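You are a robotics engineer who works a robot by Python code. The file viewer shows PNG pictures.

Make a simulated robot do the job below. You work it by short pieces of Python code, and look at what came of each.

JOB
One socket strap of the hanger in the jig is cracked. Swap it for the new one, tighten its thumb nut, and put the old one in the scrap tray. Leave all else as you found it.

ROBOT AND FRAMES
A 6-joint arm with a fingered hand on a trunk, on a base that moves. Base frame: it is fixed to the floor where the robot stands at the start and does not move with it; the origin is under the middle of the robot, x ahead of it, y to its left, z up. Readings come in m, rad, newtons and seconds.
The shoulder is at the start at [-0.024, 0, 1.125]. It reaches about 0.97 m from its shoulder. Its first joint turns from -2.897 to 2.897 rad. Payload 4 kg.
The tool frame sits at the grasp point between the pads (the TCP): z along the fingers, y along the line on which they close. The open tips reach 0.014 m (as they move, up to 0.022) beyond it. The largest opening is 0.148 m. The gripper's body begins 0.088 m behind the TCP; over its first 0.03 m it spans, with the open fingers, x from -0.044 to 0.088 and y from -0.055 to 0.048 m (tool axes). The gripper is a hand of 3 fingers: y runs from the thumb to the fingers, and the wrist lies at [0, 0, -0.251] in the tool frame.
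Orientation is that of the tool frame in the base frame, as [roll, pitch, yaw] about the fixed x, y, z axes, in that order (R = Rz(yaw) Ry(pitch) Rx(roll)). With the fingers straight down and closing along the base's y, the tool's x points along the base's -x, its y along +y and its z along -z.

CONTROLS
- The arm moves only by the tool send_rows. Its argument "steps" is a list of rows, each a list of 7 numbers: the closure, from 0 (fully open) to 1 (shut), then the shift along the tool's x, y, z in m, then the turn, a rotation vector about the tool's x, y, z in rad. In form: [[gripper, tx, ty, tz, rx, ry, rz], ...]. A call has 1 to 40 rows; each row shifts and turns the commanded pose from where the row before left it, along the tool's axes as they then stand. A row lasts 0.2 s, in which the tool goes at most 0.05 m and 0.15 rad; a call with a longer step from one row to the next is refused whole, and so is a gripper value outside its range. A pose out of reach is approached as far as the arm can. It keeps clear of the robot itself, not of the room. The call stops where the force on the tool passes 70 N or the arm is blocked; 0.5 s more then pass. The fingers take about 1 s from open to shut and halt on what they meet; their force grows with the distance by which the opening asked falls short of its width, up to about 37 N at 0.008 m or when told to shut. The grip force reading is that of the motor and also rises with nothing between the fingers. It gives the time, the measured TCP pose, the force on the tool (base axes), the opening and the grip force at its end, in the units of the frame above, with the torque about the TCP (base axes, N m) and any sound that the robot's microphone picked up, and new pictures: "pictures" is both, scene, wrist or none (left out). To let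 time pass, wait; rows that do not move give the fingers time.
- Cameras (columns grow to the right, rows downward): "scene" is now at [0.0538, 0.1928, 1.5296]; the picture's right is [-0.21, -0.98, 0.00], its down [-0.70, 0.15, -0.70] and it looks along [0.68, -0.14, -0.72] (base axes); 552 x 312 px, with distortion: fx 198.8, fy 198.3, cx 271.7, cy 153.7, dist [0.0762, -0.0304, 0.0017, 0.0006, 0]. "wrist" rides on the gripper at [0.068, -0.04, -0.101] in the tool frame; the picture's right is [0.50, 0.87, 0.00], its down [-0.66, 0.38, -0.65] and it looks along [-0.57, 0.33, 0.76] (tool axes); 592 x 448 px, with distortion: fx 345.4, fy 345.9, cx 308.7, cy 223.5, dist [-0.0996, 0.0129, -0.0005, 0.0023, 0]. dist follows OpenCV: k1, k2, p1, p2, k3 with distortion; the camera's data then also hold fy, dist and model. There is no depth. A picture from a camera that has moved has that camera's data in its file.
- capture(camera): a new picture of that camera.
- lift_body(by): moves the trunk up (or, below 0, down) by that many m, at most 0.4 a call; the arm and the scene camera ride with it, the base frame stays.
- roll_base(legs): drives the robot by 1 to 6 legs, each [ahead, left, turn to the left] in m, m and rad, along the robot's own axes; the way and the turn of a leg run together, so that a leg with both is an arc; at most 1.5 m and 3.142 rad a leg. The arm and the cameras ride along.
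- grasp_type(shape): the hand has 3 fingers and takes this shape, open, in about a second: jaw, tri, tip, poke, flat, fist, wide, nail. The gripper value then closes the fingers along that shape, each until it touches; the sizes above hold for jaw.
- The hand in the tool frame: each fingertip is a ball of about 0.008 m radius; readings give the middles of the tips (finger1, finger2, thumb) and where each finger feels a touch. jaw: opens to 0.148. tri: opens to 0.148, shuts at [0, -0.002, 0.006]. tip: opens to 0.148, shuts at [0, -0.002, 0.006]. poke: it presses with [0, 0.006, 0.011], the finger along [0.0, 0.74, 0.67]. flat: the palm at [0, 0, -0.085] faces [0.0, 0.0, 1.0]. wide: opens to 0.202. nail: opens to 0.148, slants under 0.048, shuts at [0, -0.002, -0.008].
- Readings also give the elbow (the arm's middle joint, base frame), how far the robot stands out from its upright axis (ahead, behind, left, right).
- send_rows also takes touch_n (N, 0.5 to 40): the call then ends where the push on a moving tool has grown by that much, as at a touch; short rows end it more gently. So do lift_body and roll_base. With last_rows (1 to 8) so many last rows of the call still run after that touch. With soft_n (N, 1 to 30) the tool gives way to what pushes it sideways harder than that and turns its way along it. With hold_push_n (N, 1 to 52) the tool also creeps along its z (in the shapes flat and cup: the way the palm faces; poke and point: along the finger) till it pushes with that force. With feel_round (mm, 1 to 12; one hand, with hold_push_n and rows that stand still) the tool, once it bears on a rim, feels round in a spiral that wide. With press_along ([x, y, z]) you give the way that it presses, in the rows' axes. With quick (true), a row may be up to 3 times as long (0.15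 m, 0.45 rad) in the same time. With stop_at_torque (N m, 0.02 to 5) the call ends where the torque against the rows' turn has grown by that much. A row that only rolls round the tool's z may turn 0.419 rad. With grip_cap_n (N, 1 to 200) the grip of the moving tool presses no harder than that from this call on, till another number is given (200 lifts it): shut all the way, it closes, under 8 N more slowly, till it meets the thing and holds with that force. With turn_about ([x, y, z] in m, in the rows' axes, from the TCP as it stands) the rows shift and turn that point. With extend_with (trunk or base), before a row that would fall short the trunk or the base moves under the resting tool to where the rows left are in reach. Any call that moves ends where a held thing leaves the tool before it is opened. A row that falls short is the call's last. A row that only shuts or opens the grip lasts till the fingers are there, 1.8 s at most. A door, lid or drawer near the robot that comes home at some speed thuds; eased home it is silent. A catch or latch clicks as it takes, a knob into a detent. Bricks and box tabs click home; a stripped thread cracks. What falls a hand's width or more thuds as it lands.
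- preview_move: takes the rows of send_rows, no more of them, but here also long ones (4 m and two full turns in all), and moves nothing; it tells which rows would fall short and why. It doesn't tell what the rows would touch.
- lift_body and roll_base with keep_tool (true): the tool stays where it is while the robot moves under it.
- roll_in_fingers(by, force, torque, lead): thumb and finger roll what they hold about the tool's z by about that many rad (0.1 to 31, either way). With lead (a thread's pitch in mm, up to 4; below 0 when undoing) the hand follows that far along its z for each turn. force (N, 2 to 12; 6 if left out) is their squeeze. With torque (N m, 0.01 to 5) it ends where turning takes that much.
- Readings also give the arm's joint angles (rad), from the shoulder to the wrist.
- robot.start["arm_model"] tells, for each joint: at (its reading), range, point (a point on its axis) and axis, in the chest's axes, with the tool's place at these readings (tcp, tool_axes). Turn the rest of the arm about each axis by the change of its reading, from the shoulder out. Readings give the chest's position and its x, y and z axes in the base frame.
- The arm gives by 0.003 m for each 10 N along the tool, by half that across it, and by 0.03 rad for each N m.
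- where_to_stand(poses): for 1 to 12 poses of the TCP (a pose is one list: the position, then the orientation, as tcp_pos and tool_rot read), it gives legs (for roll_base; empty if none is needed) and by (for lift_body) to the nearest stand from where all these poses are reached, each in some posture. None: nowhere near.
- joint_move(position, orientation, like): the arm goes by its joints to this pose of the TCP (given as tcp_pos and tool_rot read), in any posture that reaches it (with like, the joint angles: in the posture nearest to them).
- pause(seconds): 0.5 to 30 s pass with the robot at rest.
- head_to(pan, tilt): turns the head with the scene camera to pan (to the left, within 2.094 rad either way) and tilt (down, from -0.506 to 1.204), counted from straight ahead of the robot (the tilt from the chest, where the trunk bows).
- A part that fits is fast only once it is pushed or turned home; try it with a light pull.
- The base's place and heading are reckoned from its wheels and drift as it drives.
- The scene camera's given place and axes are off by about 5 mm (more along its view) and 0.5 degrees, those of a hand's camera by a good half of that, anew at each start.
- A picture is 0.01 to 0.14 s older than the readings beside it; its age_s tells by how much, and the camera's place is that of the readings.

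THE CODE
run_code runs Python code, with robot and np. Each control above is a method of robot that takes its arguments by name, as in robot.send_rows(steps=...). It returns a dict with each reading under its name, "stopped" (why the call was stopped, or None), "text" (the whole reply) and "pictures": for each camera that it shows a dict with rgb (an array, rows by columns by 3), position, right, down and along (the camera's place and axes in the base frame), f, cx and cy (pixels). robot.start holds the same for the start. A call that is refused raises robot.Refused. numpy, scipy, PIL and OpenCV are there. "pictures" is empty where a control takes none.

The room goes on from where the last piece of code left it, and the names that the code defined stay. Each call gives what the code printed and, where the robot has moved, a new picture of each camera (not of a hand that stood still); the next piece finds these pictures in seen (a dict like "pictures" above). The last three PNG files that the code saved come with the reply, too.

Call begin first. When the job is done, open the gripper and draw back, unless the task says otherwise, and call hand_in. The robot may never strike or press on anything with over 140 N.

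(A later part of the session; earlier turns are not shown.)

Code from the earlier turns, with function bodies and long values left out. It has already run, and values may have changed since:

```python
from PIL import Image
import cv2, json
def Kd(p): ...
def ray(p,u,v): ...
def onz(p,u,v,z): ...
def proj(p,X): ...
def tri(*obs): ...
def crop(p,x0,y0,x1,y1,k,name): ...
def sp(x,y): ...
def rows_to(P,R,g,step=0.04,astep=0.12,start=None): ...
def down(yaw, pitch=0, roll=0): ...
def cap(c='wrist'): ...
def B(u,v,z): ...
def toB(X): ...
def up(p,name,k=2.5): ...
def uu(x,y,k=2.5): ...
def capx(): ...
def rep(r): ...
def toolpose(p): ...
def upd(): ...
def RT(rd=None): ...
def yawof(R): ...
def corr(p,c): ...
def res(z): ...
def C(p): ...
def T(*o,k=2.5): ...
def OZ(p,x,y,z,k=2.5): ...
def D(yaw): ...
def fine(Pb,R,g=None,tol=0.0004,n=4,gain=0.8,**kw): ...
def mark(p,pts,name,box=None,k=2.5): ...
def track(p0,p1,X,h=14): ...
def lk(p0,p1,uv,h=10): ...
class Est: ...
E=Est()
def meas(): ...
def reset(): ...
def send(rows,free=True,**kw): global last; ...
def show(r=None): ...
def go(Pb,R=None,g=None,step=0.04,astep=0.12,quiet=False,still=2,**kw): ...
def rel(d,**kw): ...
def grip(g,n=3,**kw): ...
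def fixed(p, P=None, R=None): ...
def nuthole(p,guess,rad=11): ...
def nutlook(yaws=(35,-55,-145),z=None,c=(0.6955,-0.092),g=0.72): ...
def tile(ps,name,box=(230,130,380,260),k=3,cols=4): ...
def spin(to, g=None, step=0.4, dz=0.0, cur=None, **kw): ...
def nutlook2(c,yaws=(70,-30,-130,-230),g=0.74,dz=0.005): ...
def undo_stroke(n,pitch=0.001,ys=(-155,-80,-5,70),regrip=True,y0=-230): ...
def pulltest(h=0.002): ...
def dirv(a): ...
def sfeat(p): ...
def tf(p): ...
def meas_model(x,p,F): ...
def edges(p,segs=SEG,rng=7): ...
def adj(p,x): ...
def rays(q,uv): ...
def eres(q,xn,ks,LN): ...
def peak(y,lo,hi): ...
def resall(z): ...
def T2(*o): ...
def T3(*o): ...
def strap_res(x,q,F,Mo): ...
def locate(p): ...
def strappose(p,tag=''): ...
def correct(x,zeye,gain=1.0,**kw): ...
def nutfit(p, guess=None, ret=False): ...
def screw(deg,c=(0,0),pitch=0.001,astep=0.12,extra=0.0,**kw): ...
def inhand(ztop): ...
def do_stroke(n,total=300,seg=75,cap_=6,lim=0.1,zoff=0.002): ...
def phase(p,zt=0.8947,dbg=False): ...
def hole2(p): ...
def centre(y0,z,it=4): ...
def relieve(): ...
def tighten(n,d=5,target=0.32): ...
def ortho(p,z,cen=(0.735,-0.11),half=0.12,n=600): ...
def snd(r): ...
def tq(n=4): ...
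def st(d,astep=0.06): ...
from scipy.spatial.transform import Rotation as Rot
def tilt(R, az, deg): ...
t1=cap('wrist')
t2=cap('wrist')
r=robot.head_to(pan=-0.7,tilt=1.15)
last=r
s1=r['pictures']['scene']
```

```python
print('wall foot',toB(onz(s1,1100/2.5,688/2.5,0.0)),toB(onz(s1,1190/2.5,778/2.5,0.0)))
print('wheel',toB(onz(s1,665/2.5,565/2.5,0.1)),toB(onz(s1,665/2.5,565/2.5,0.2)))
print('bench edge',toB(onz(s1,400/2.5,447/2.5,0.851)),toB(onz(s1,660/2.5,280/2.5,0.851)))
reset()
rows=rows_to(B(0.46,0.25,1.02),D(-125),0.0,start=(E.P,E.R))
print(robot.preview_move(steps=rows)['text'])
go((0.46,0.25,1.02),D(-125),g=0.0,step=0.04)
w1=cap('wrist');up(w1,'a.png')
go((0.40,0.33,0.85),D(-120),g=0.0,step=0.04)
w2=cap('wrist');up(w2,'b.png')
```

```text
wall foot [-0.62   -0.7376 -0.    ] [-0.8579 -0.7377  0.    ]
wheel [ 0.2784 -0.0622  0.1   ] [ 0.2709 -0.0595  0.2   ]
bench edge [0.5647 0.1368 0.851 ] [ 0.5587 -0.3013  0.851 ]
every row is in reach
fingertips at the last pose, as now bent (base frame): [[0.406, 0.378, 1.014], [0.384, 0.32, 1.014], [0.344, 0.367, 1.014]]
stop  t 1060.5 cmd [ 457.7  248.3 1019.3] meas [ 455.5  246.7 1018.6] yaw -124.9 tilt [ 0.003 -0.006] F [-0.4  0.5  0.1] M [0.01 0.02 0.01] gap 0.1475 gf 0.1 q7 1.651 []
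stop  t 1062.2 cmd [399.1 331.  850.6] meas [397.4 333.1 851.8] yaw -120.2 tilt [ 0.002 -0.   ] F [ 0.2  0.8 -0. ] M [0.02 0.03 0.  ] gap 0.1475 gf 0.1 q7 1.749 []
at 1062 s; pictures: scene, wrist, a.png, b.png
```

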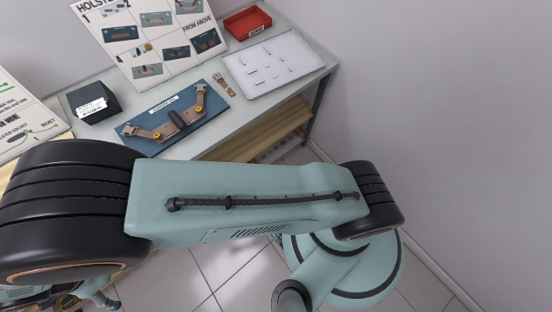

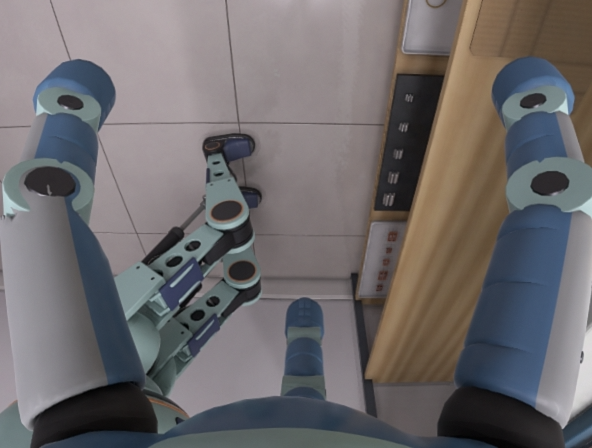

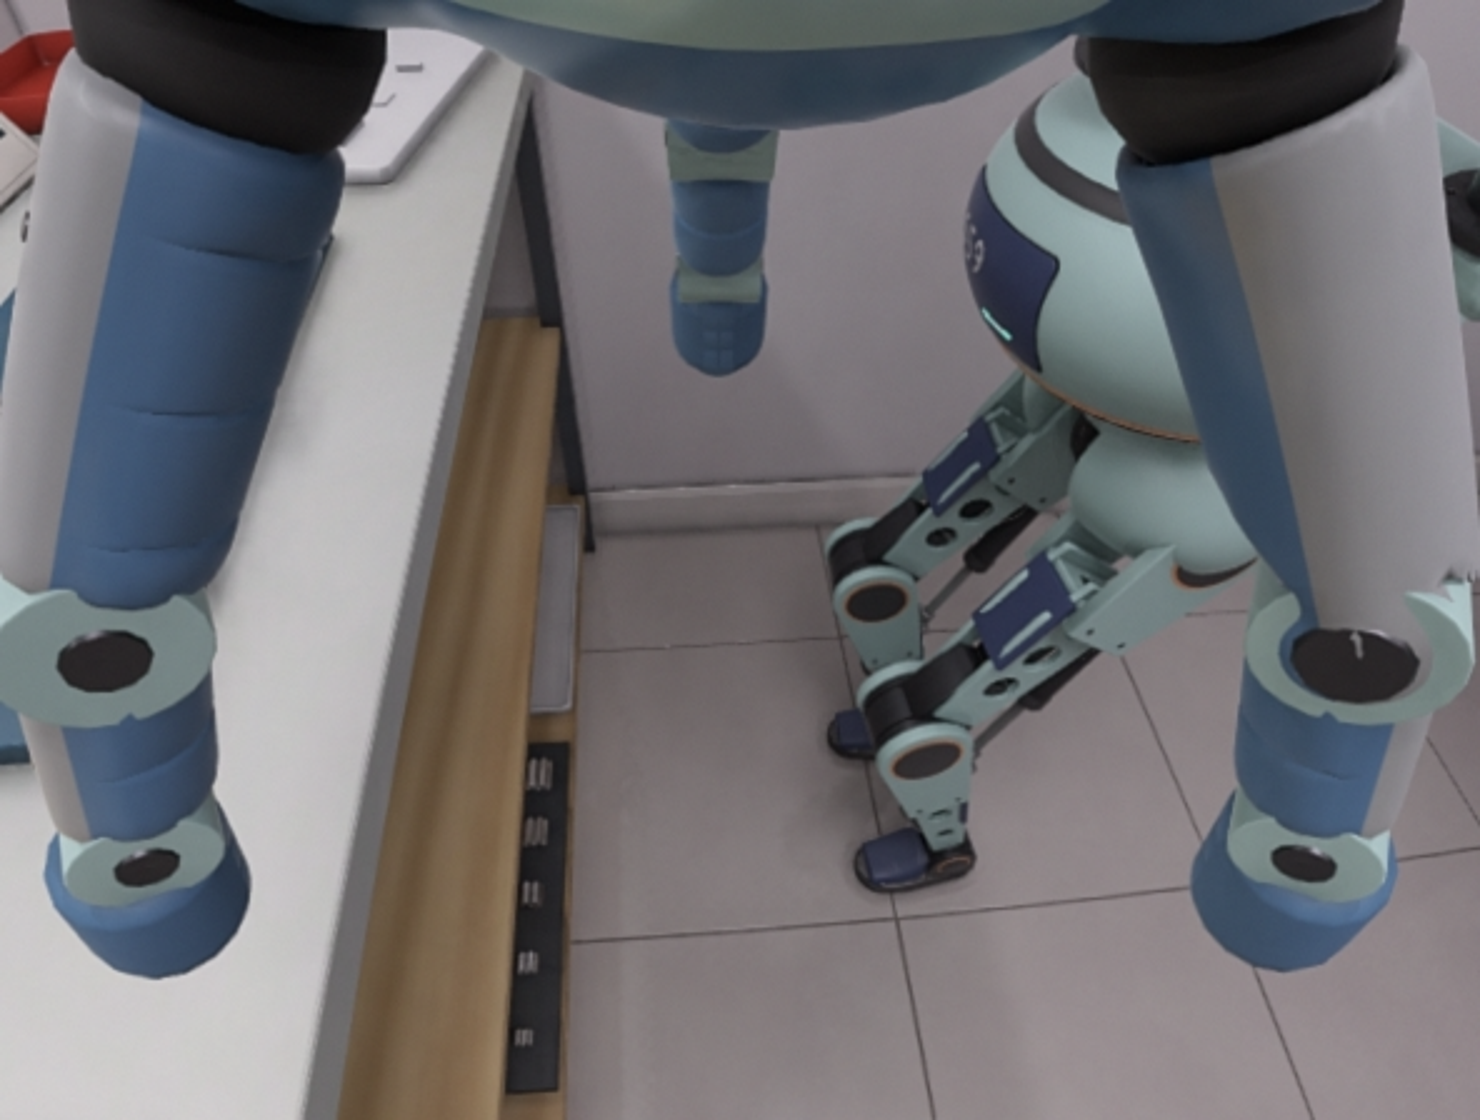

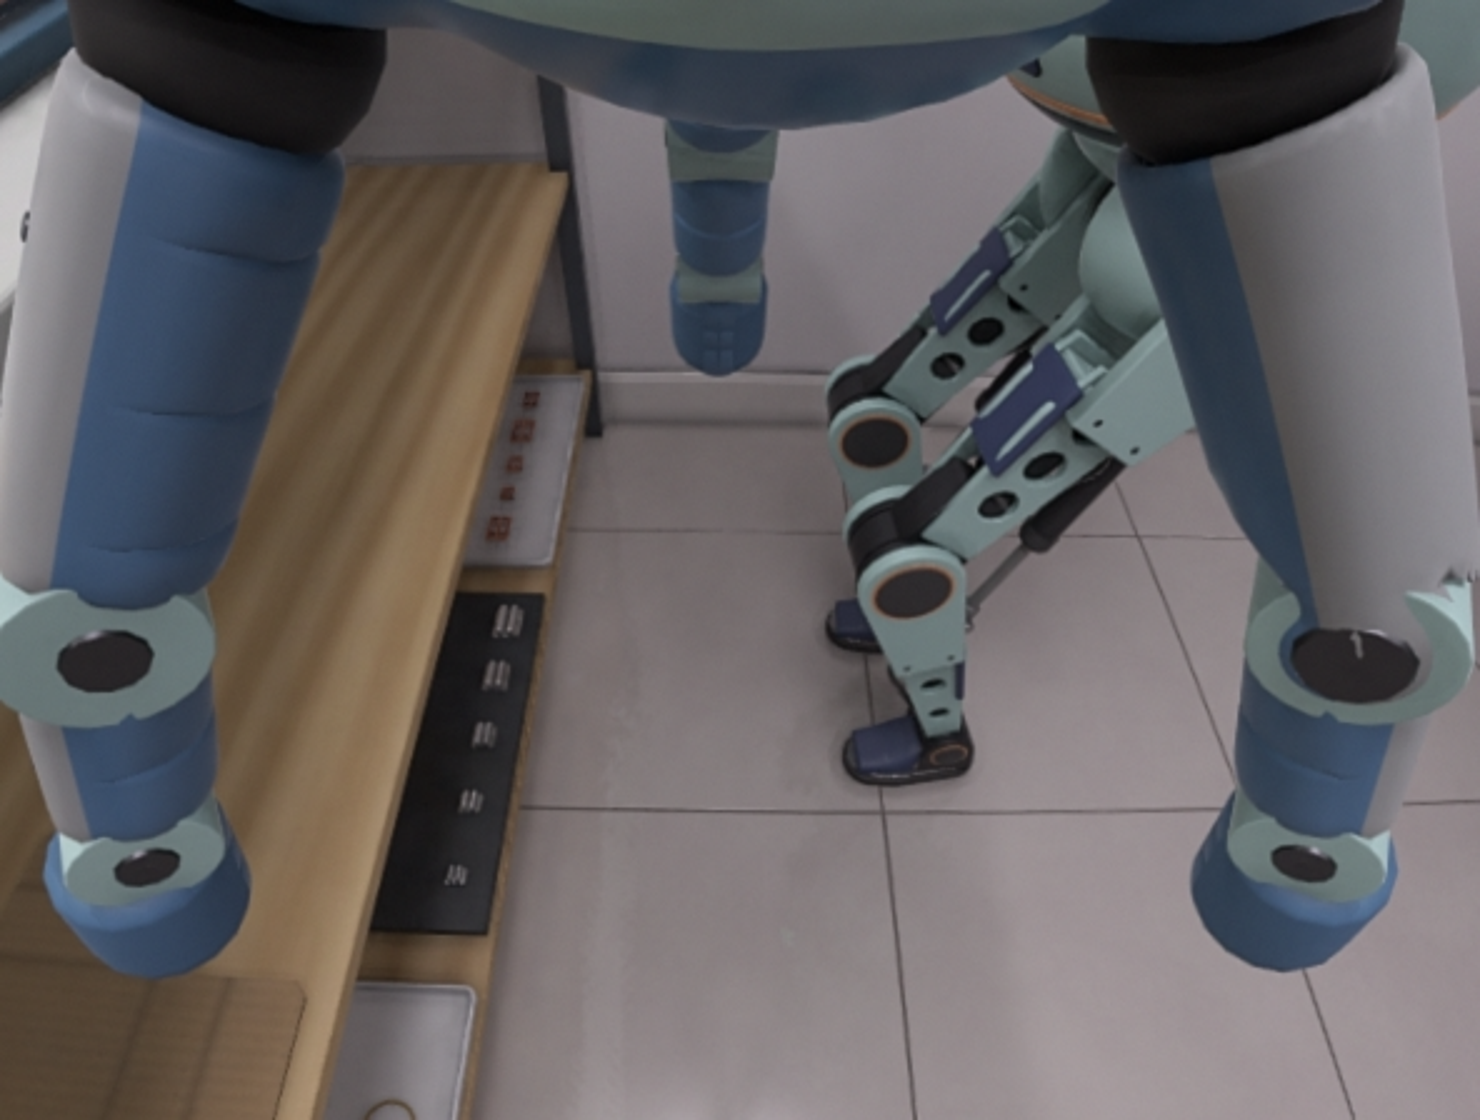

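```python
print('L knee hub',T((w1,927,759),(w2,912,591)))
print('R knee hub',T((w1,876,602),(w2,874,441)))
print('L toe',T((w1,853,866),(w2,842,756)))
print('R toe',T((w1,827,738),(w2,825,625)))
print('shelf mid corner',T((w1,560,329),(w2,568,174)))
print('black tray corner',T((w1,570,743),(w2,544,594)))
print('leg foot',T((w1,595,551),(w2,603,436)))
# torso front: ray meets plane v=-0.19
q=C(w1);X1=toB(onz(q,*uu(965,240,2.5),0.5));X0=toB(q['position']);t=(-0.19-X0[1])/(X1[1]-X0[1]);print('torso front',X0+t*(X1-X0))
go((0.46,0.25,1.04),D(-110),g=0.62,step=0.04,quiet=True)
go((0.56,-0.10,1.06),D(-30),g=0.62,step=0.04)
print(last['text'])
```

```text
L knee hub (array([ 0.2235, -0.0544,  0.3769]), array([0.3, 0.3]))
R knee hub (array([ 0.2313, -0.2497,  0.3771]), array([1., 1.]))
L toe (array([ 0.236 , -0.1066, -0.0163]), array([1.5, 1.5]))
R toe (array([ 0.244 , -0.2871,  0.0163]), array([1.3, 1.3]))
shelf mid corner (array([ 0.5816, -0.7056,  0.4511]), array([0.9, 0.9]))
black tray corner (array([ 0.5971, -0.2327,  0.1561]), array([0.5, 0.5]))
leg foot (array([ 0.5804, -0.7096, -0.0096]), array([2.2, 2.2]))
torso front [ 0.247  -0.19    0.8397]
stop  t 1067.2 cmd [ 560.   -99.9 1059.4] meas [ 559.9  -99.8 1058.3] yaw -29.9 tilt [0.002 0.001] F [ 0.3 -0.7  0.1] M [ 0.04 -0.02 -0.03] gap 0.0558 gf 0.1 q7 -0.796 []
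time: 1067.2
tcp_pos: [0.5673, 0.0447, 1.0584]
tool_rot: [3.14, 0.002, 2.874]
wrist_force: [-0.8, -0.2, -0.7]
mean force: [0.47, -0.63, 0.06]
moment: [0.04, -0.01, -0.03]
finger_gap: 0.0558
grasp_force: 0.1
shape: tip
fingertips: [[0.0308, 0.0182, 0.0065], [-0.0315, 0.0185, 0.0065], [0.0001, -0.0367, 0.006]]
joint angles: [-0.222, 0.133, 0.0, 1.923, -0.035, 0.953, -0.796]
elbow: [0.3013, -0.1054, 1.4807]
joints allow a turn about the tool's z of: [3.665, -2.094]
trunk travel left (down, up): [-0.275, 0.042]
robot x, y, heading: [0.1995, -0.146, 0.268]
stands out: [0.478, 0.278, 0.343, 0.26]
chest position: [0.1479, -0.1643, 1.1286]
chest axes: [[0.9559, 0.2622, -0.1323], [-0.2645, 0.9644, -0.0002], [0.1275, 0.0352, 0.9912]]
head pan, tilt: [-0.7, 1.15]
at 1067 s; pictures: scene, wrist
```

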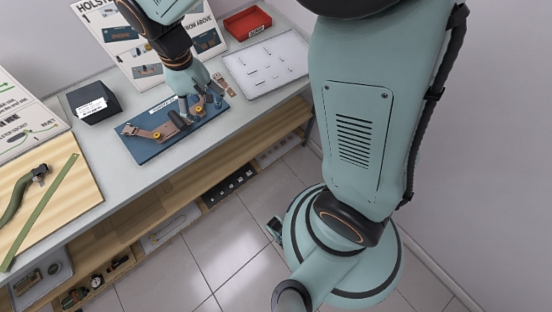

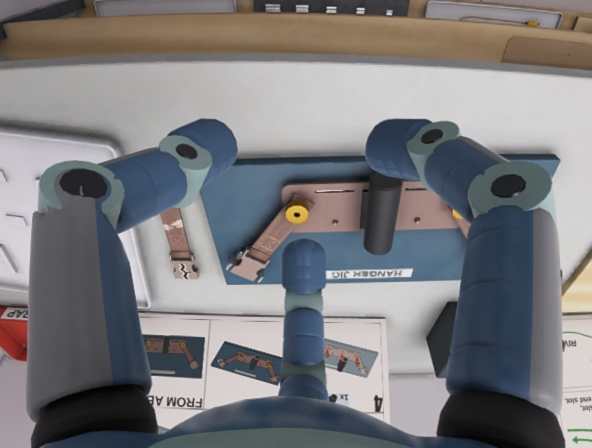

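```python
r=robot.head_to(pan=-0.35,tilt=0.85)
r=robot.roll_base(legs=[[0.0,-0.17,0.0]]);last=r;print(r['stopped']);snd(r)
print([l for l in r['text'].split('\n') if 'robot x' in l or 'stands' in l])
r=robot.roll_base(legs=[[0.19,0.0,0.0]]);last=r;print(r['stopped']);snd(r)
print(r['text'])
reset();print(toB(E.P))
w=cap('wrist');up(w,'a.png')
```

```text
None
['robot x, y, heading: [0.2445, -0.3168, 0.274]', 'stands out: [0.478, 0.278, 0.354, 0.26]']
None
time: 1072.8
tcp_pos: [0.7965, -0.0693, 1.057]
tool_rot: [3.14, 0.001, 2.878]
wrist_force: [-1.0, 0.7, 0.5]
moment: [0.02, 0.0, -0.03]
finger_gap: 0.0558
grasp_force: 0.0
shape: tip
fingertips: [[0.0308, 0.0182, 0.0065], [-0.0315, 0.0185, 0.0065], [0.0001, -0.0367, 0.006]]
joint angles: [-0.222, 0.134, 0.0, 1.922, -0.037, 0.953, -0.794]
elbow: [0.5304, -0.2173, 1.4766]
trunk travel left (down, up): [-0.275, 0.042]
robot x, y, heading: [0.4236, -0.2678, 0.277]
stands out: [0.479, 0.277, 0.355, 0.26]
chest position: [0.3781, -0.2799, 1.13]
chest axes: [[0.9546, 0.2667, -0.1329], [-0.2691, 0.9631, 0.0], [0.128, 0.0358, 0.9911]]
head pan, tilt: [-0.351, 0.85]
[ 0.7531 -0.2686  1.0577]
at 1073 s; pictures: scene, wrist, a.png
```

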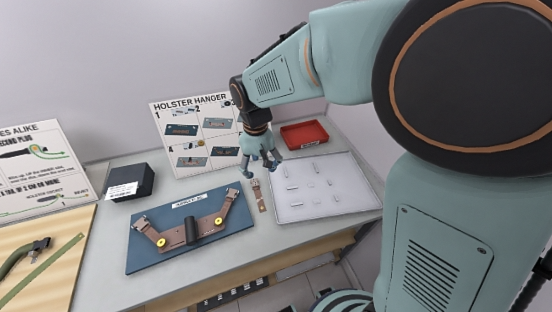

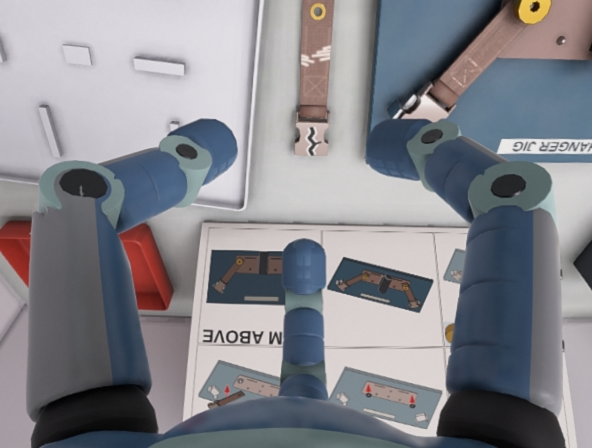

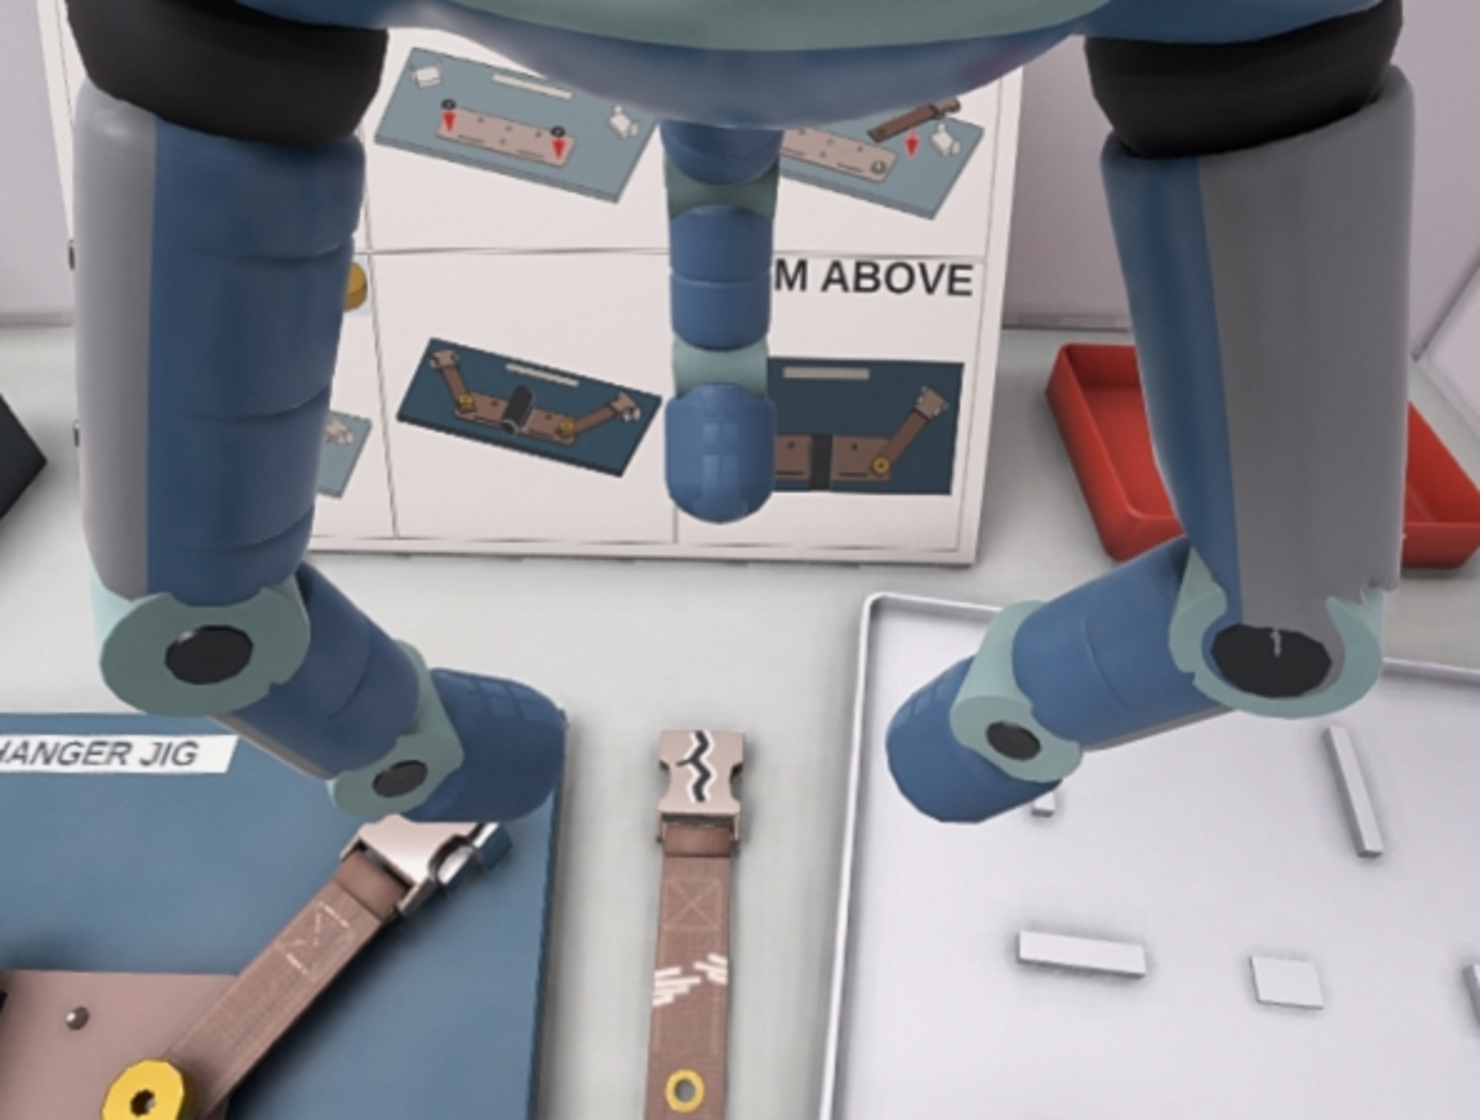

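```python
w=cap('wrist')
print('eyelet',OZ(w,685,1090,0.855),'sock far',OZ(w,702,731,0.863),'nut',OZ(w,144,1102,0.8935))
print('card foot',OZ(w,975,562,0.851),'tray BL',OZ(w,1062,345,0.882))
go((0.765,-0.262,0.93),D(-30),g=0.3,step=0.03)
w3=cap('wrist');up(w3,'a.png')
for tl in (0,6,10,14):
    R=tilt(D(-120),-15,tl)
    rows=rows_to(B(0.80,-0.55,0.98),D(-120),0.3,start=(E.P,E.R),step=0.3,astep=2)+rows_to(B(1.012,-0.612,0.93),R,0.3,start=(B(0.80,-0.55,0.98),D(-120)),step=0.1)+rows_to(B(1.012,-0.612,0.872),R,0.3,start=(B(1.012,-0.612,0.93),R),step=0.05)
    print(tl,robot.preview_move(steps=rows)['text'].split('\n')[0])
```

```text
eyelet [ 0.7205 -0.2597  0.855 ] sock far [ 0.8464 -0.264   0.863 ] nut [ 0.7056 -0.1076  0.8935]
card foot [ 0.9452 -0.3952  0.851 ] tray BL [ 1.082  -0.4677  0.882 ]
stop  t 1074.3 cmd [ 763.7 -262.2  931.1] meas [ 762.5 -262.4  932.2] yaw -29.7 tilt [0.003 0.001] F [ 0.2  0.3 -0.3] M [-0.02 -0.06  0.03] gap 0.1008 gf 0.0 q7 -0.775 []
0 would fall short: row 4, 5, 6 (row 4: the arm is stretched; short by 0.006 m and 0.0 rad; no clear posture reaches the last pose from here; it does with the base 0.1 m ahead and 0.0 to the left; it does with the tool turned by [-0.07, -0.244, 0.0] rad about the base axes; with extend_with the robot looks for a place from which the rows are in reach)
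6 every row is in reach
10 every row is in reach
14 every row is in reach
at 1074 s; pictures: scene, wrist, a.png
```

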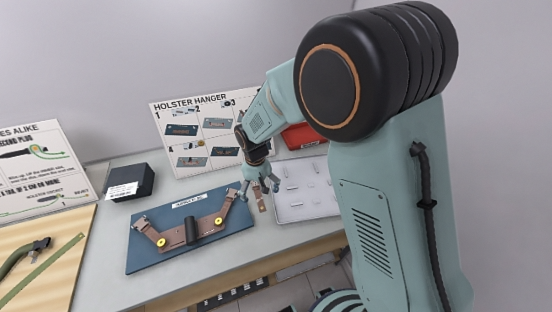

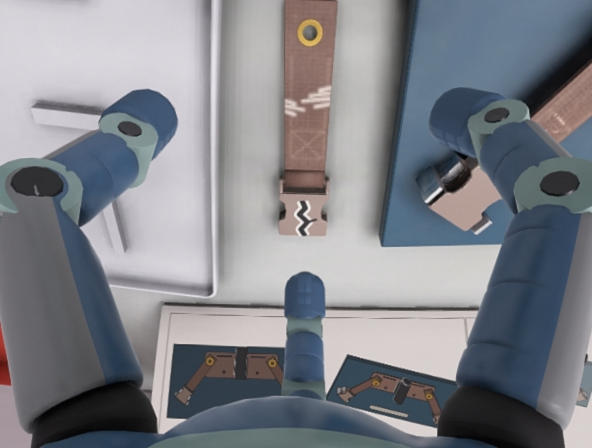

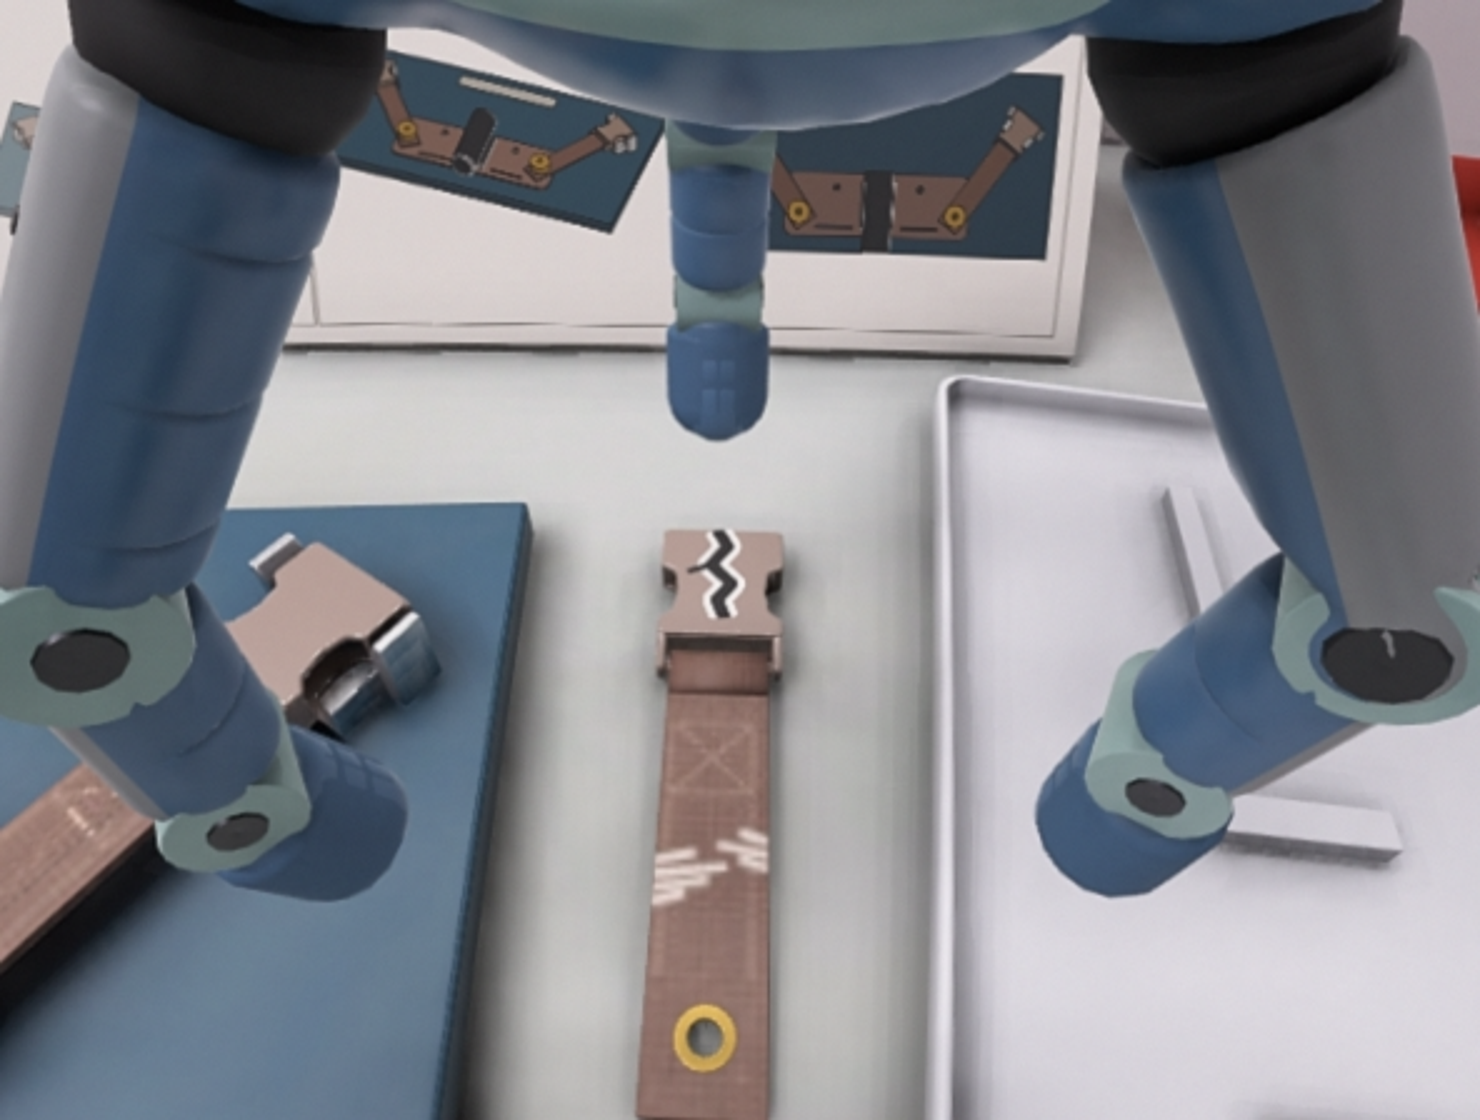

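```python
ey=OZ(w3,705,1038,0.8555);sf=OZ(w3,723,531,0.8635)
print(ey,sf,T((w,685,1090),(w3,705,1038)),T((w,702,731),(w3,723,531)))
print('sock sides',OZ(w3,660,620,0.8635),OZ(w3,781,620,0.8635))
print('jig edge',OZ(w3,526,504,0.8646),OZ(w3,483,800,0.8646),'cradle',OZ(w3,418,615,0.885),OZ(w3,385,660,0.885),'tray rim',OZ(w3,935,560,0.866))
az=np.degrees(np.arctan2(*(sf-ey)[1::-1]));hc=ey+0.106*dirv(az);print(az,hc)
go((hc[0],hc[1],0.915),D(az-30),g=0.66,step=0.02)
go((hc[0],hc[1],0.888),D(az-30),g=0.66,step=0.008)
up(E.pic,'a.png');print(last['fingertips'])
```

```text
[ 0.7192 -0.2599  0.8555] [ 0.8446 -0.264   0.8635] (array([ 0.7234, -0.2594,  0.8355]), array([0.3, 0.3])) (array([ 0.8485, -0.264 ,  0.8594]), array([0.1, 0.1]))
sock sides [ 0.814  -0.248   0.8635] [ 0.8139 -0.2784  0.8635]
jig edge [ 0.8542 -0.2085  0.8646] [ 0.7644 -0.2117  0.8646] cradle [ 0.799  -0.1953  0.885 ] [ 0.7867 -0.1907  0.885 ] tray rim [ 0.8317 -0.32    0.866 ]
-1.9123037936374392 [ 0.8252 -0.2634  0.8555]
stop  t 1075.9 cmd [ 825.1 -262.8  915. ] meas [ 824.8 -261.6  915. ] yaw -31.9 tilt [-0.    -0.002] F [ 0.1 -0.2  0.1] M [-0.03  0.01  0.  ] gap 0.051 gf 0.1 q7 -0.775 []
stop  t 1077.1 cmd [ 825.3 -263.8  888.1] meas [ 825.6 -264.9  888.5] yaw -32.0 tilt [-0.001 -0.002] F [ 0.3 -0.2  0.1] M [ 0.    0.01 -0.01] gap 0.0515 gf 0.0 q7 -0.778 []
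[[0.0289, 0.0153, 0.0046], [-0.0288, 0.0154, 0.0063], [0.0007, -0.0331, 0.0064]]
at 1077 s; pictures: scene, wrist, a.png
```

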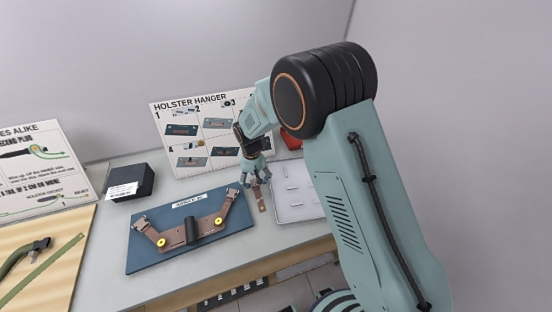

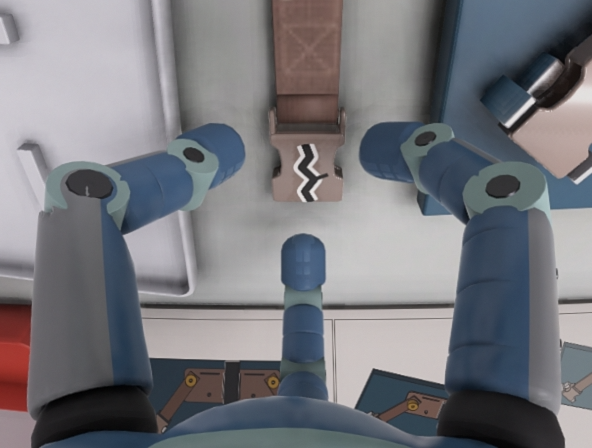

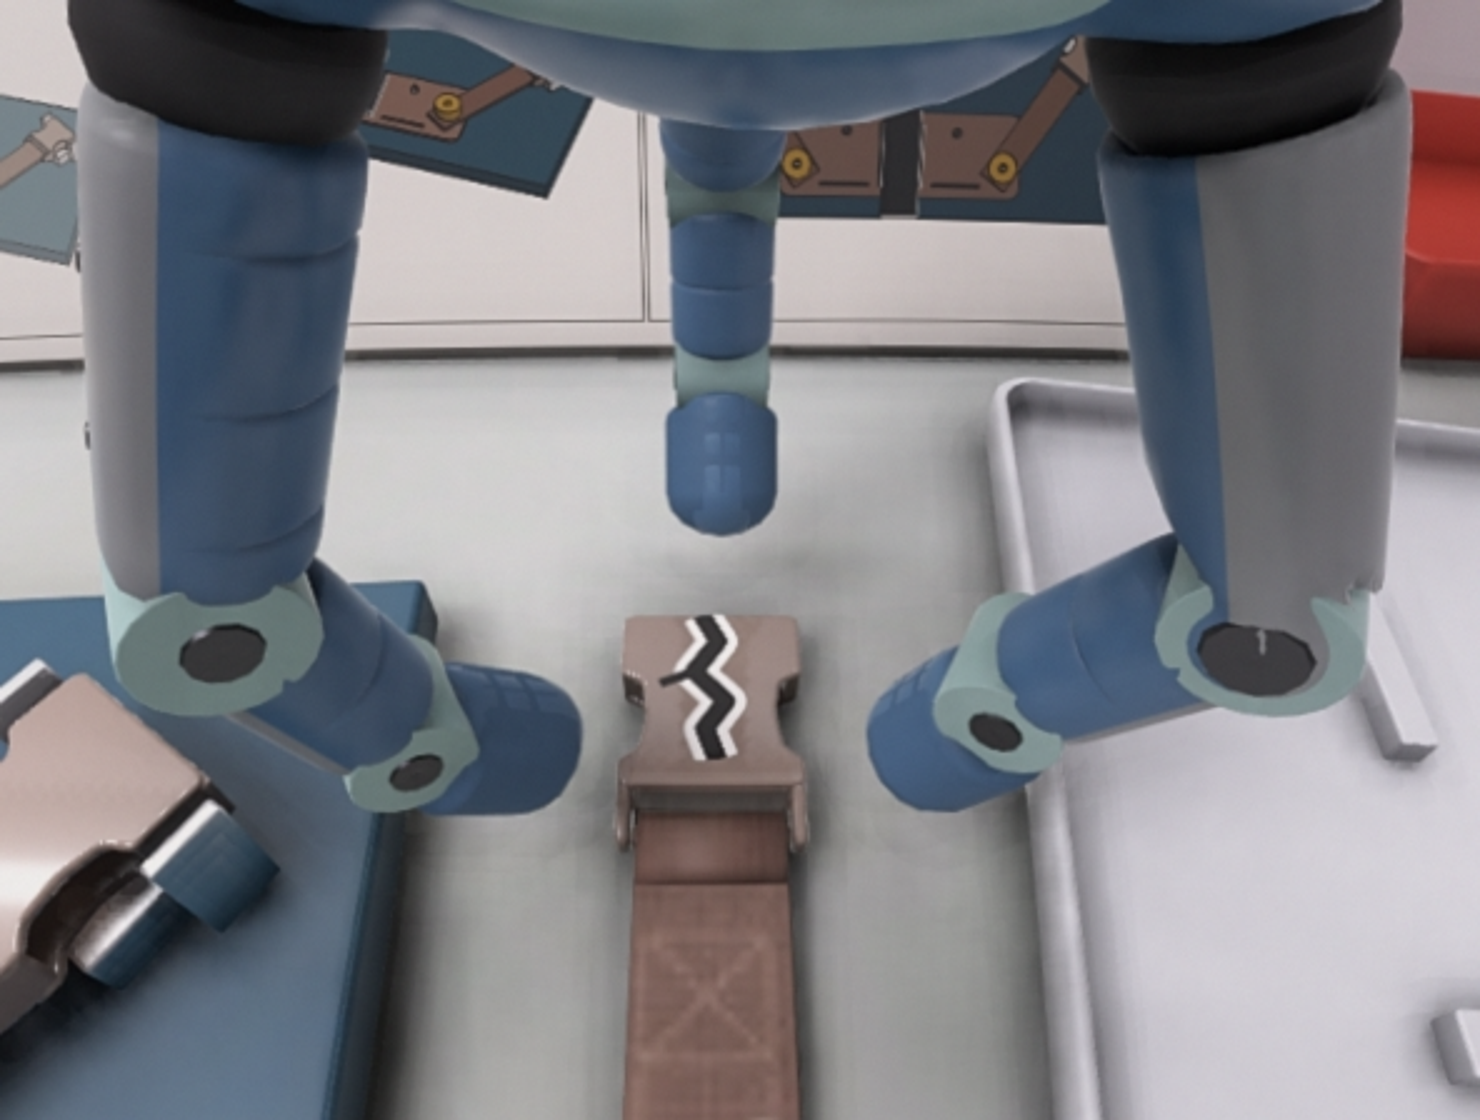

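```python
rel((0,0.0012,0),quiet=True)
r=rel((0,0,-0.026),step=0.003,touch_n=2.0,free=False);snd(r)
print(r.get('touch'),r['fingertips'])
F=toB(robot.pause(seconds=0.6)['mean force']);print(F)
up(cap('wrist'),'a.png')
```

```text
stop stopped in row 10: the force on the tool changed by as much as was ask t 1080.2 cmd [ 825.1 -262.8  864.3] meas [ 825.1 -262.8  864.3] yaw -31.9 tilt [-0.    -0.001] F [-0.6 -0.6  1. ] M [ 0.01 -0.03 -0.02] gap 0.0507 gf 0.2 q7 -0.773 []
[[0.0281, 0.0152, 0.0145], [-0.028, 0.017, 0.0151], None] [[0.0292, 0.0172, 0.0058], [-0.029, 0.0169, 0.0065], [0.0007, -0.0331, 0.0064]]
[-0.3041 -0.5718  2.5   ]
at 1081 s; pictures: scene, wrist, a.png
```

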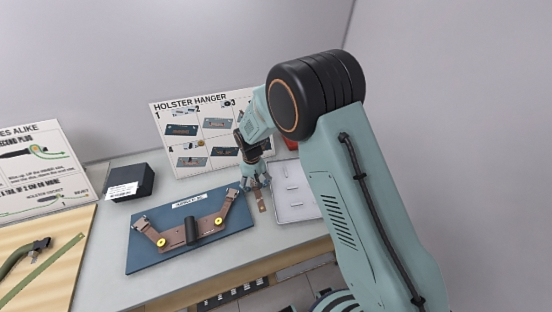

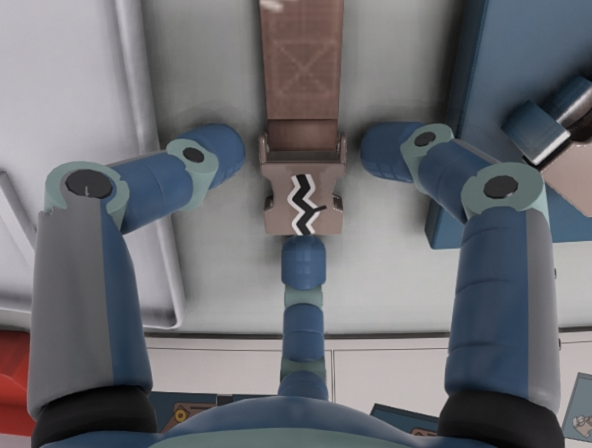

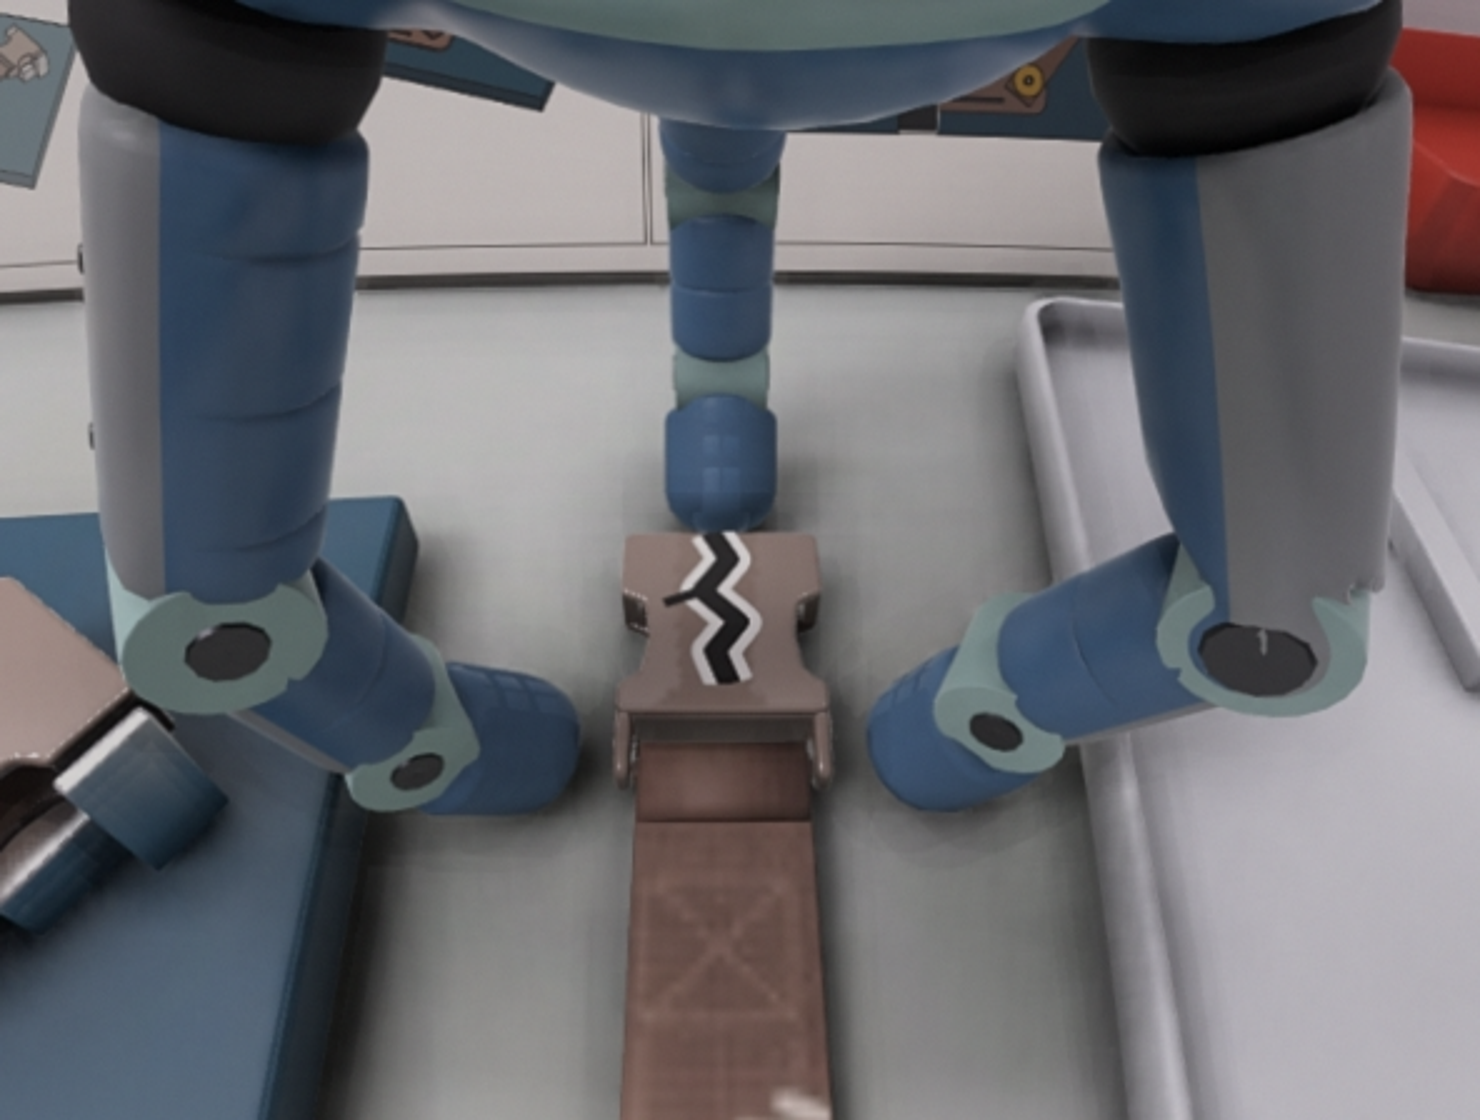

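```python
rel((0,0,0.001),quiet=True,free=False)
r=grip(1.0,n=5,grip_cap_n=5,free=False);print(r.get('touch'),r['fingertips'])
up(E.pic,'a.png')
r=rel((0,0,0.024),step=0.006,free=False);snd(r);print(r.get('touch'),r['fingertips'])
up(cap('wrist'),'b.png')
```

```text
stop  t 1084.0 cmd [ 825.1 -262.8  865.3] meas [ 825.1 -262.6  864.6] yaw -31.9 tilt [-0.001 -0.002] F [-0.1  0.   0.2] M [-0.   -0.05 -0.01] gap 0.028 gf 4.6 q7 -0.773 []
[[0.0123, 0.0056, 0.0031], [-0.0093, 0.0057, 0.0053], [0.0022, -0.0174, 0.0041]] [[0.0145, 0.0097, 0.0047], [-0.0157, 0.0091, 0.0039], [-0.0001, -0.0215, 0.005]]
stop  t 1085.5 cmd [ 825.1 -262.8  889.3] meas [ 825.6 -263.9  890.6] yaw -31.9 tilt [-0.002 -0.002] F [ 0.2 -0.2  0.3] M [ 0.01 -0.01  0.01] gap 0.0275 gf 4.7 q7 -0.777 []
[[0.0123, 0.0044, 0.0024], [-0.0088, 0.0061, 0.0044], [0.0016, -0.016, 0.0042]] [[0.0145, 0.0097, 0.0047], [-0.0157, 0.0091, 0.0039], [-0.0001, -0.0215, 0.005]]
at 1086 s; pictures: scene, wrist, a.png, b.png
```

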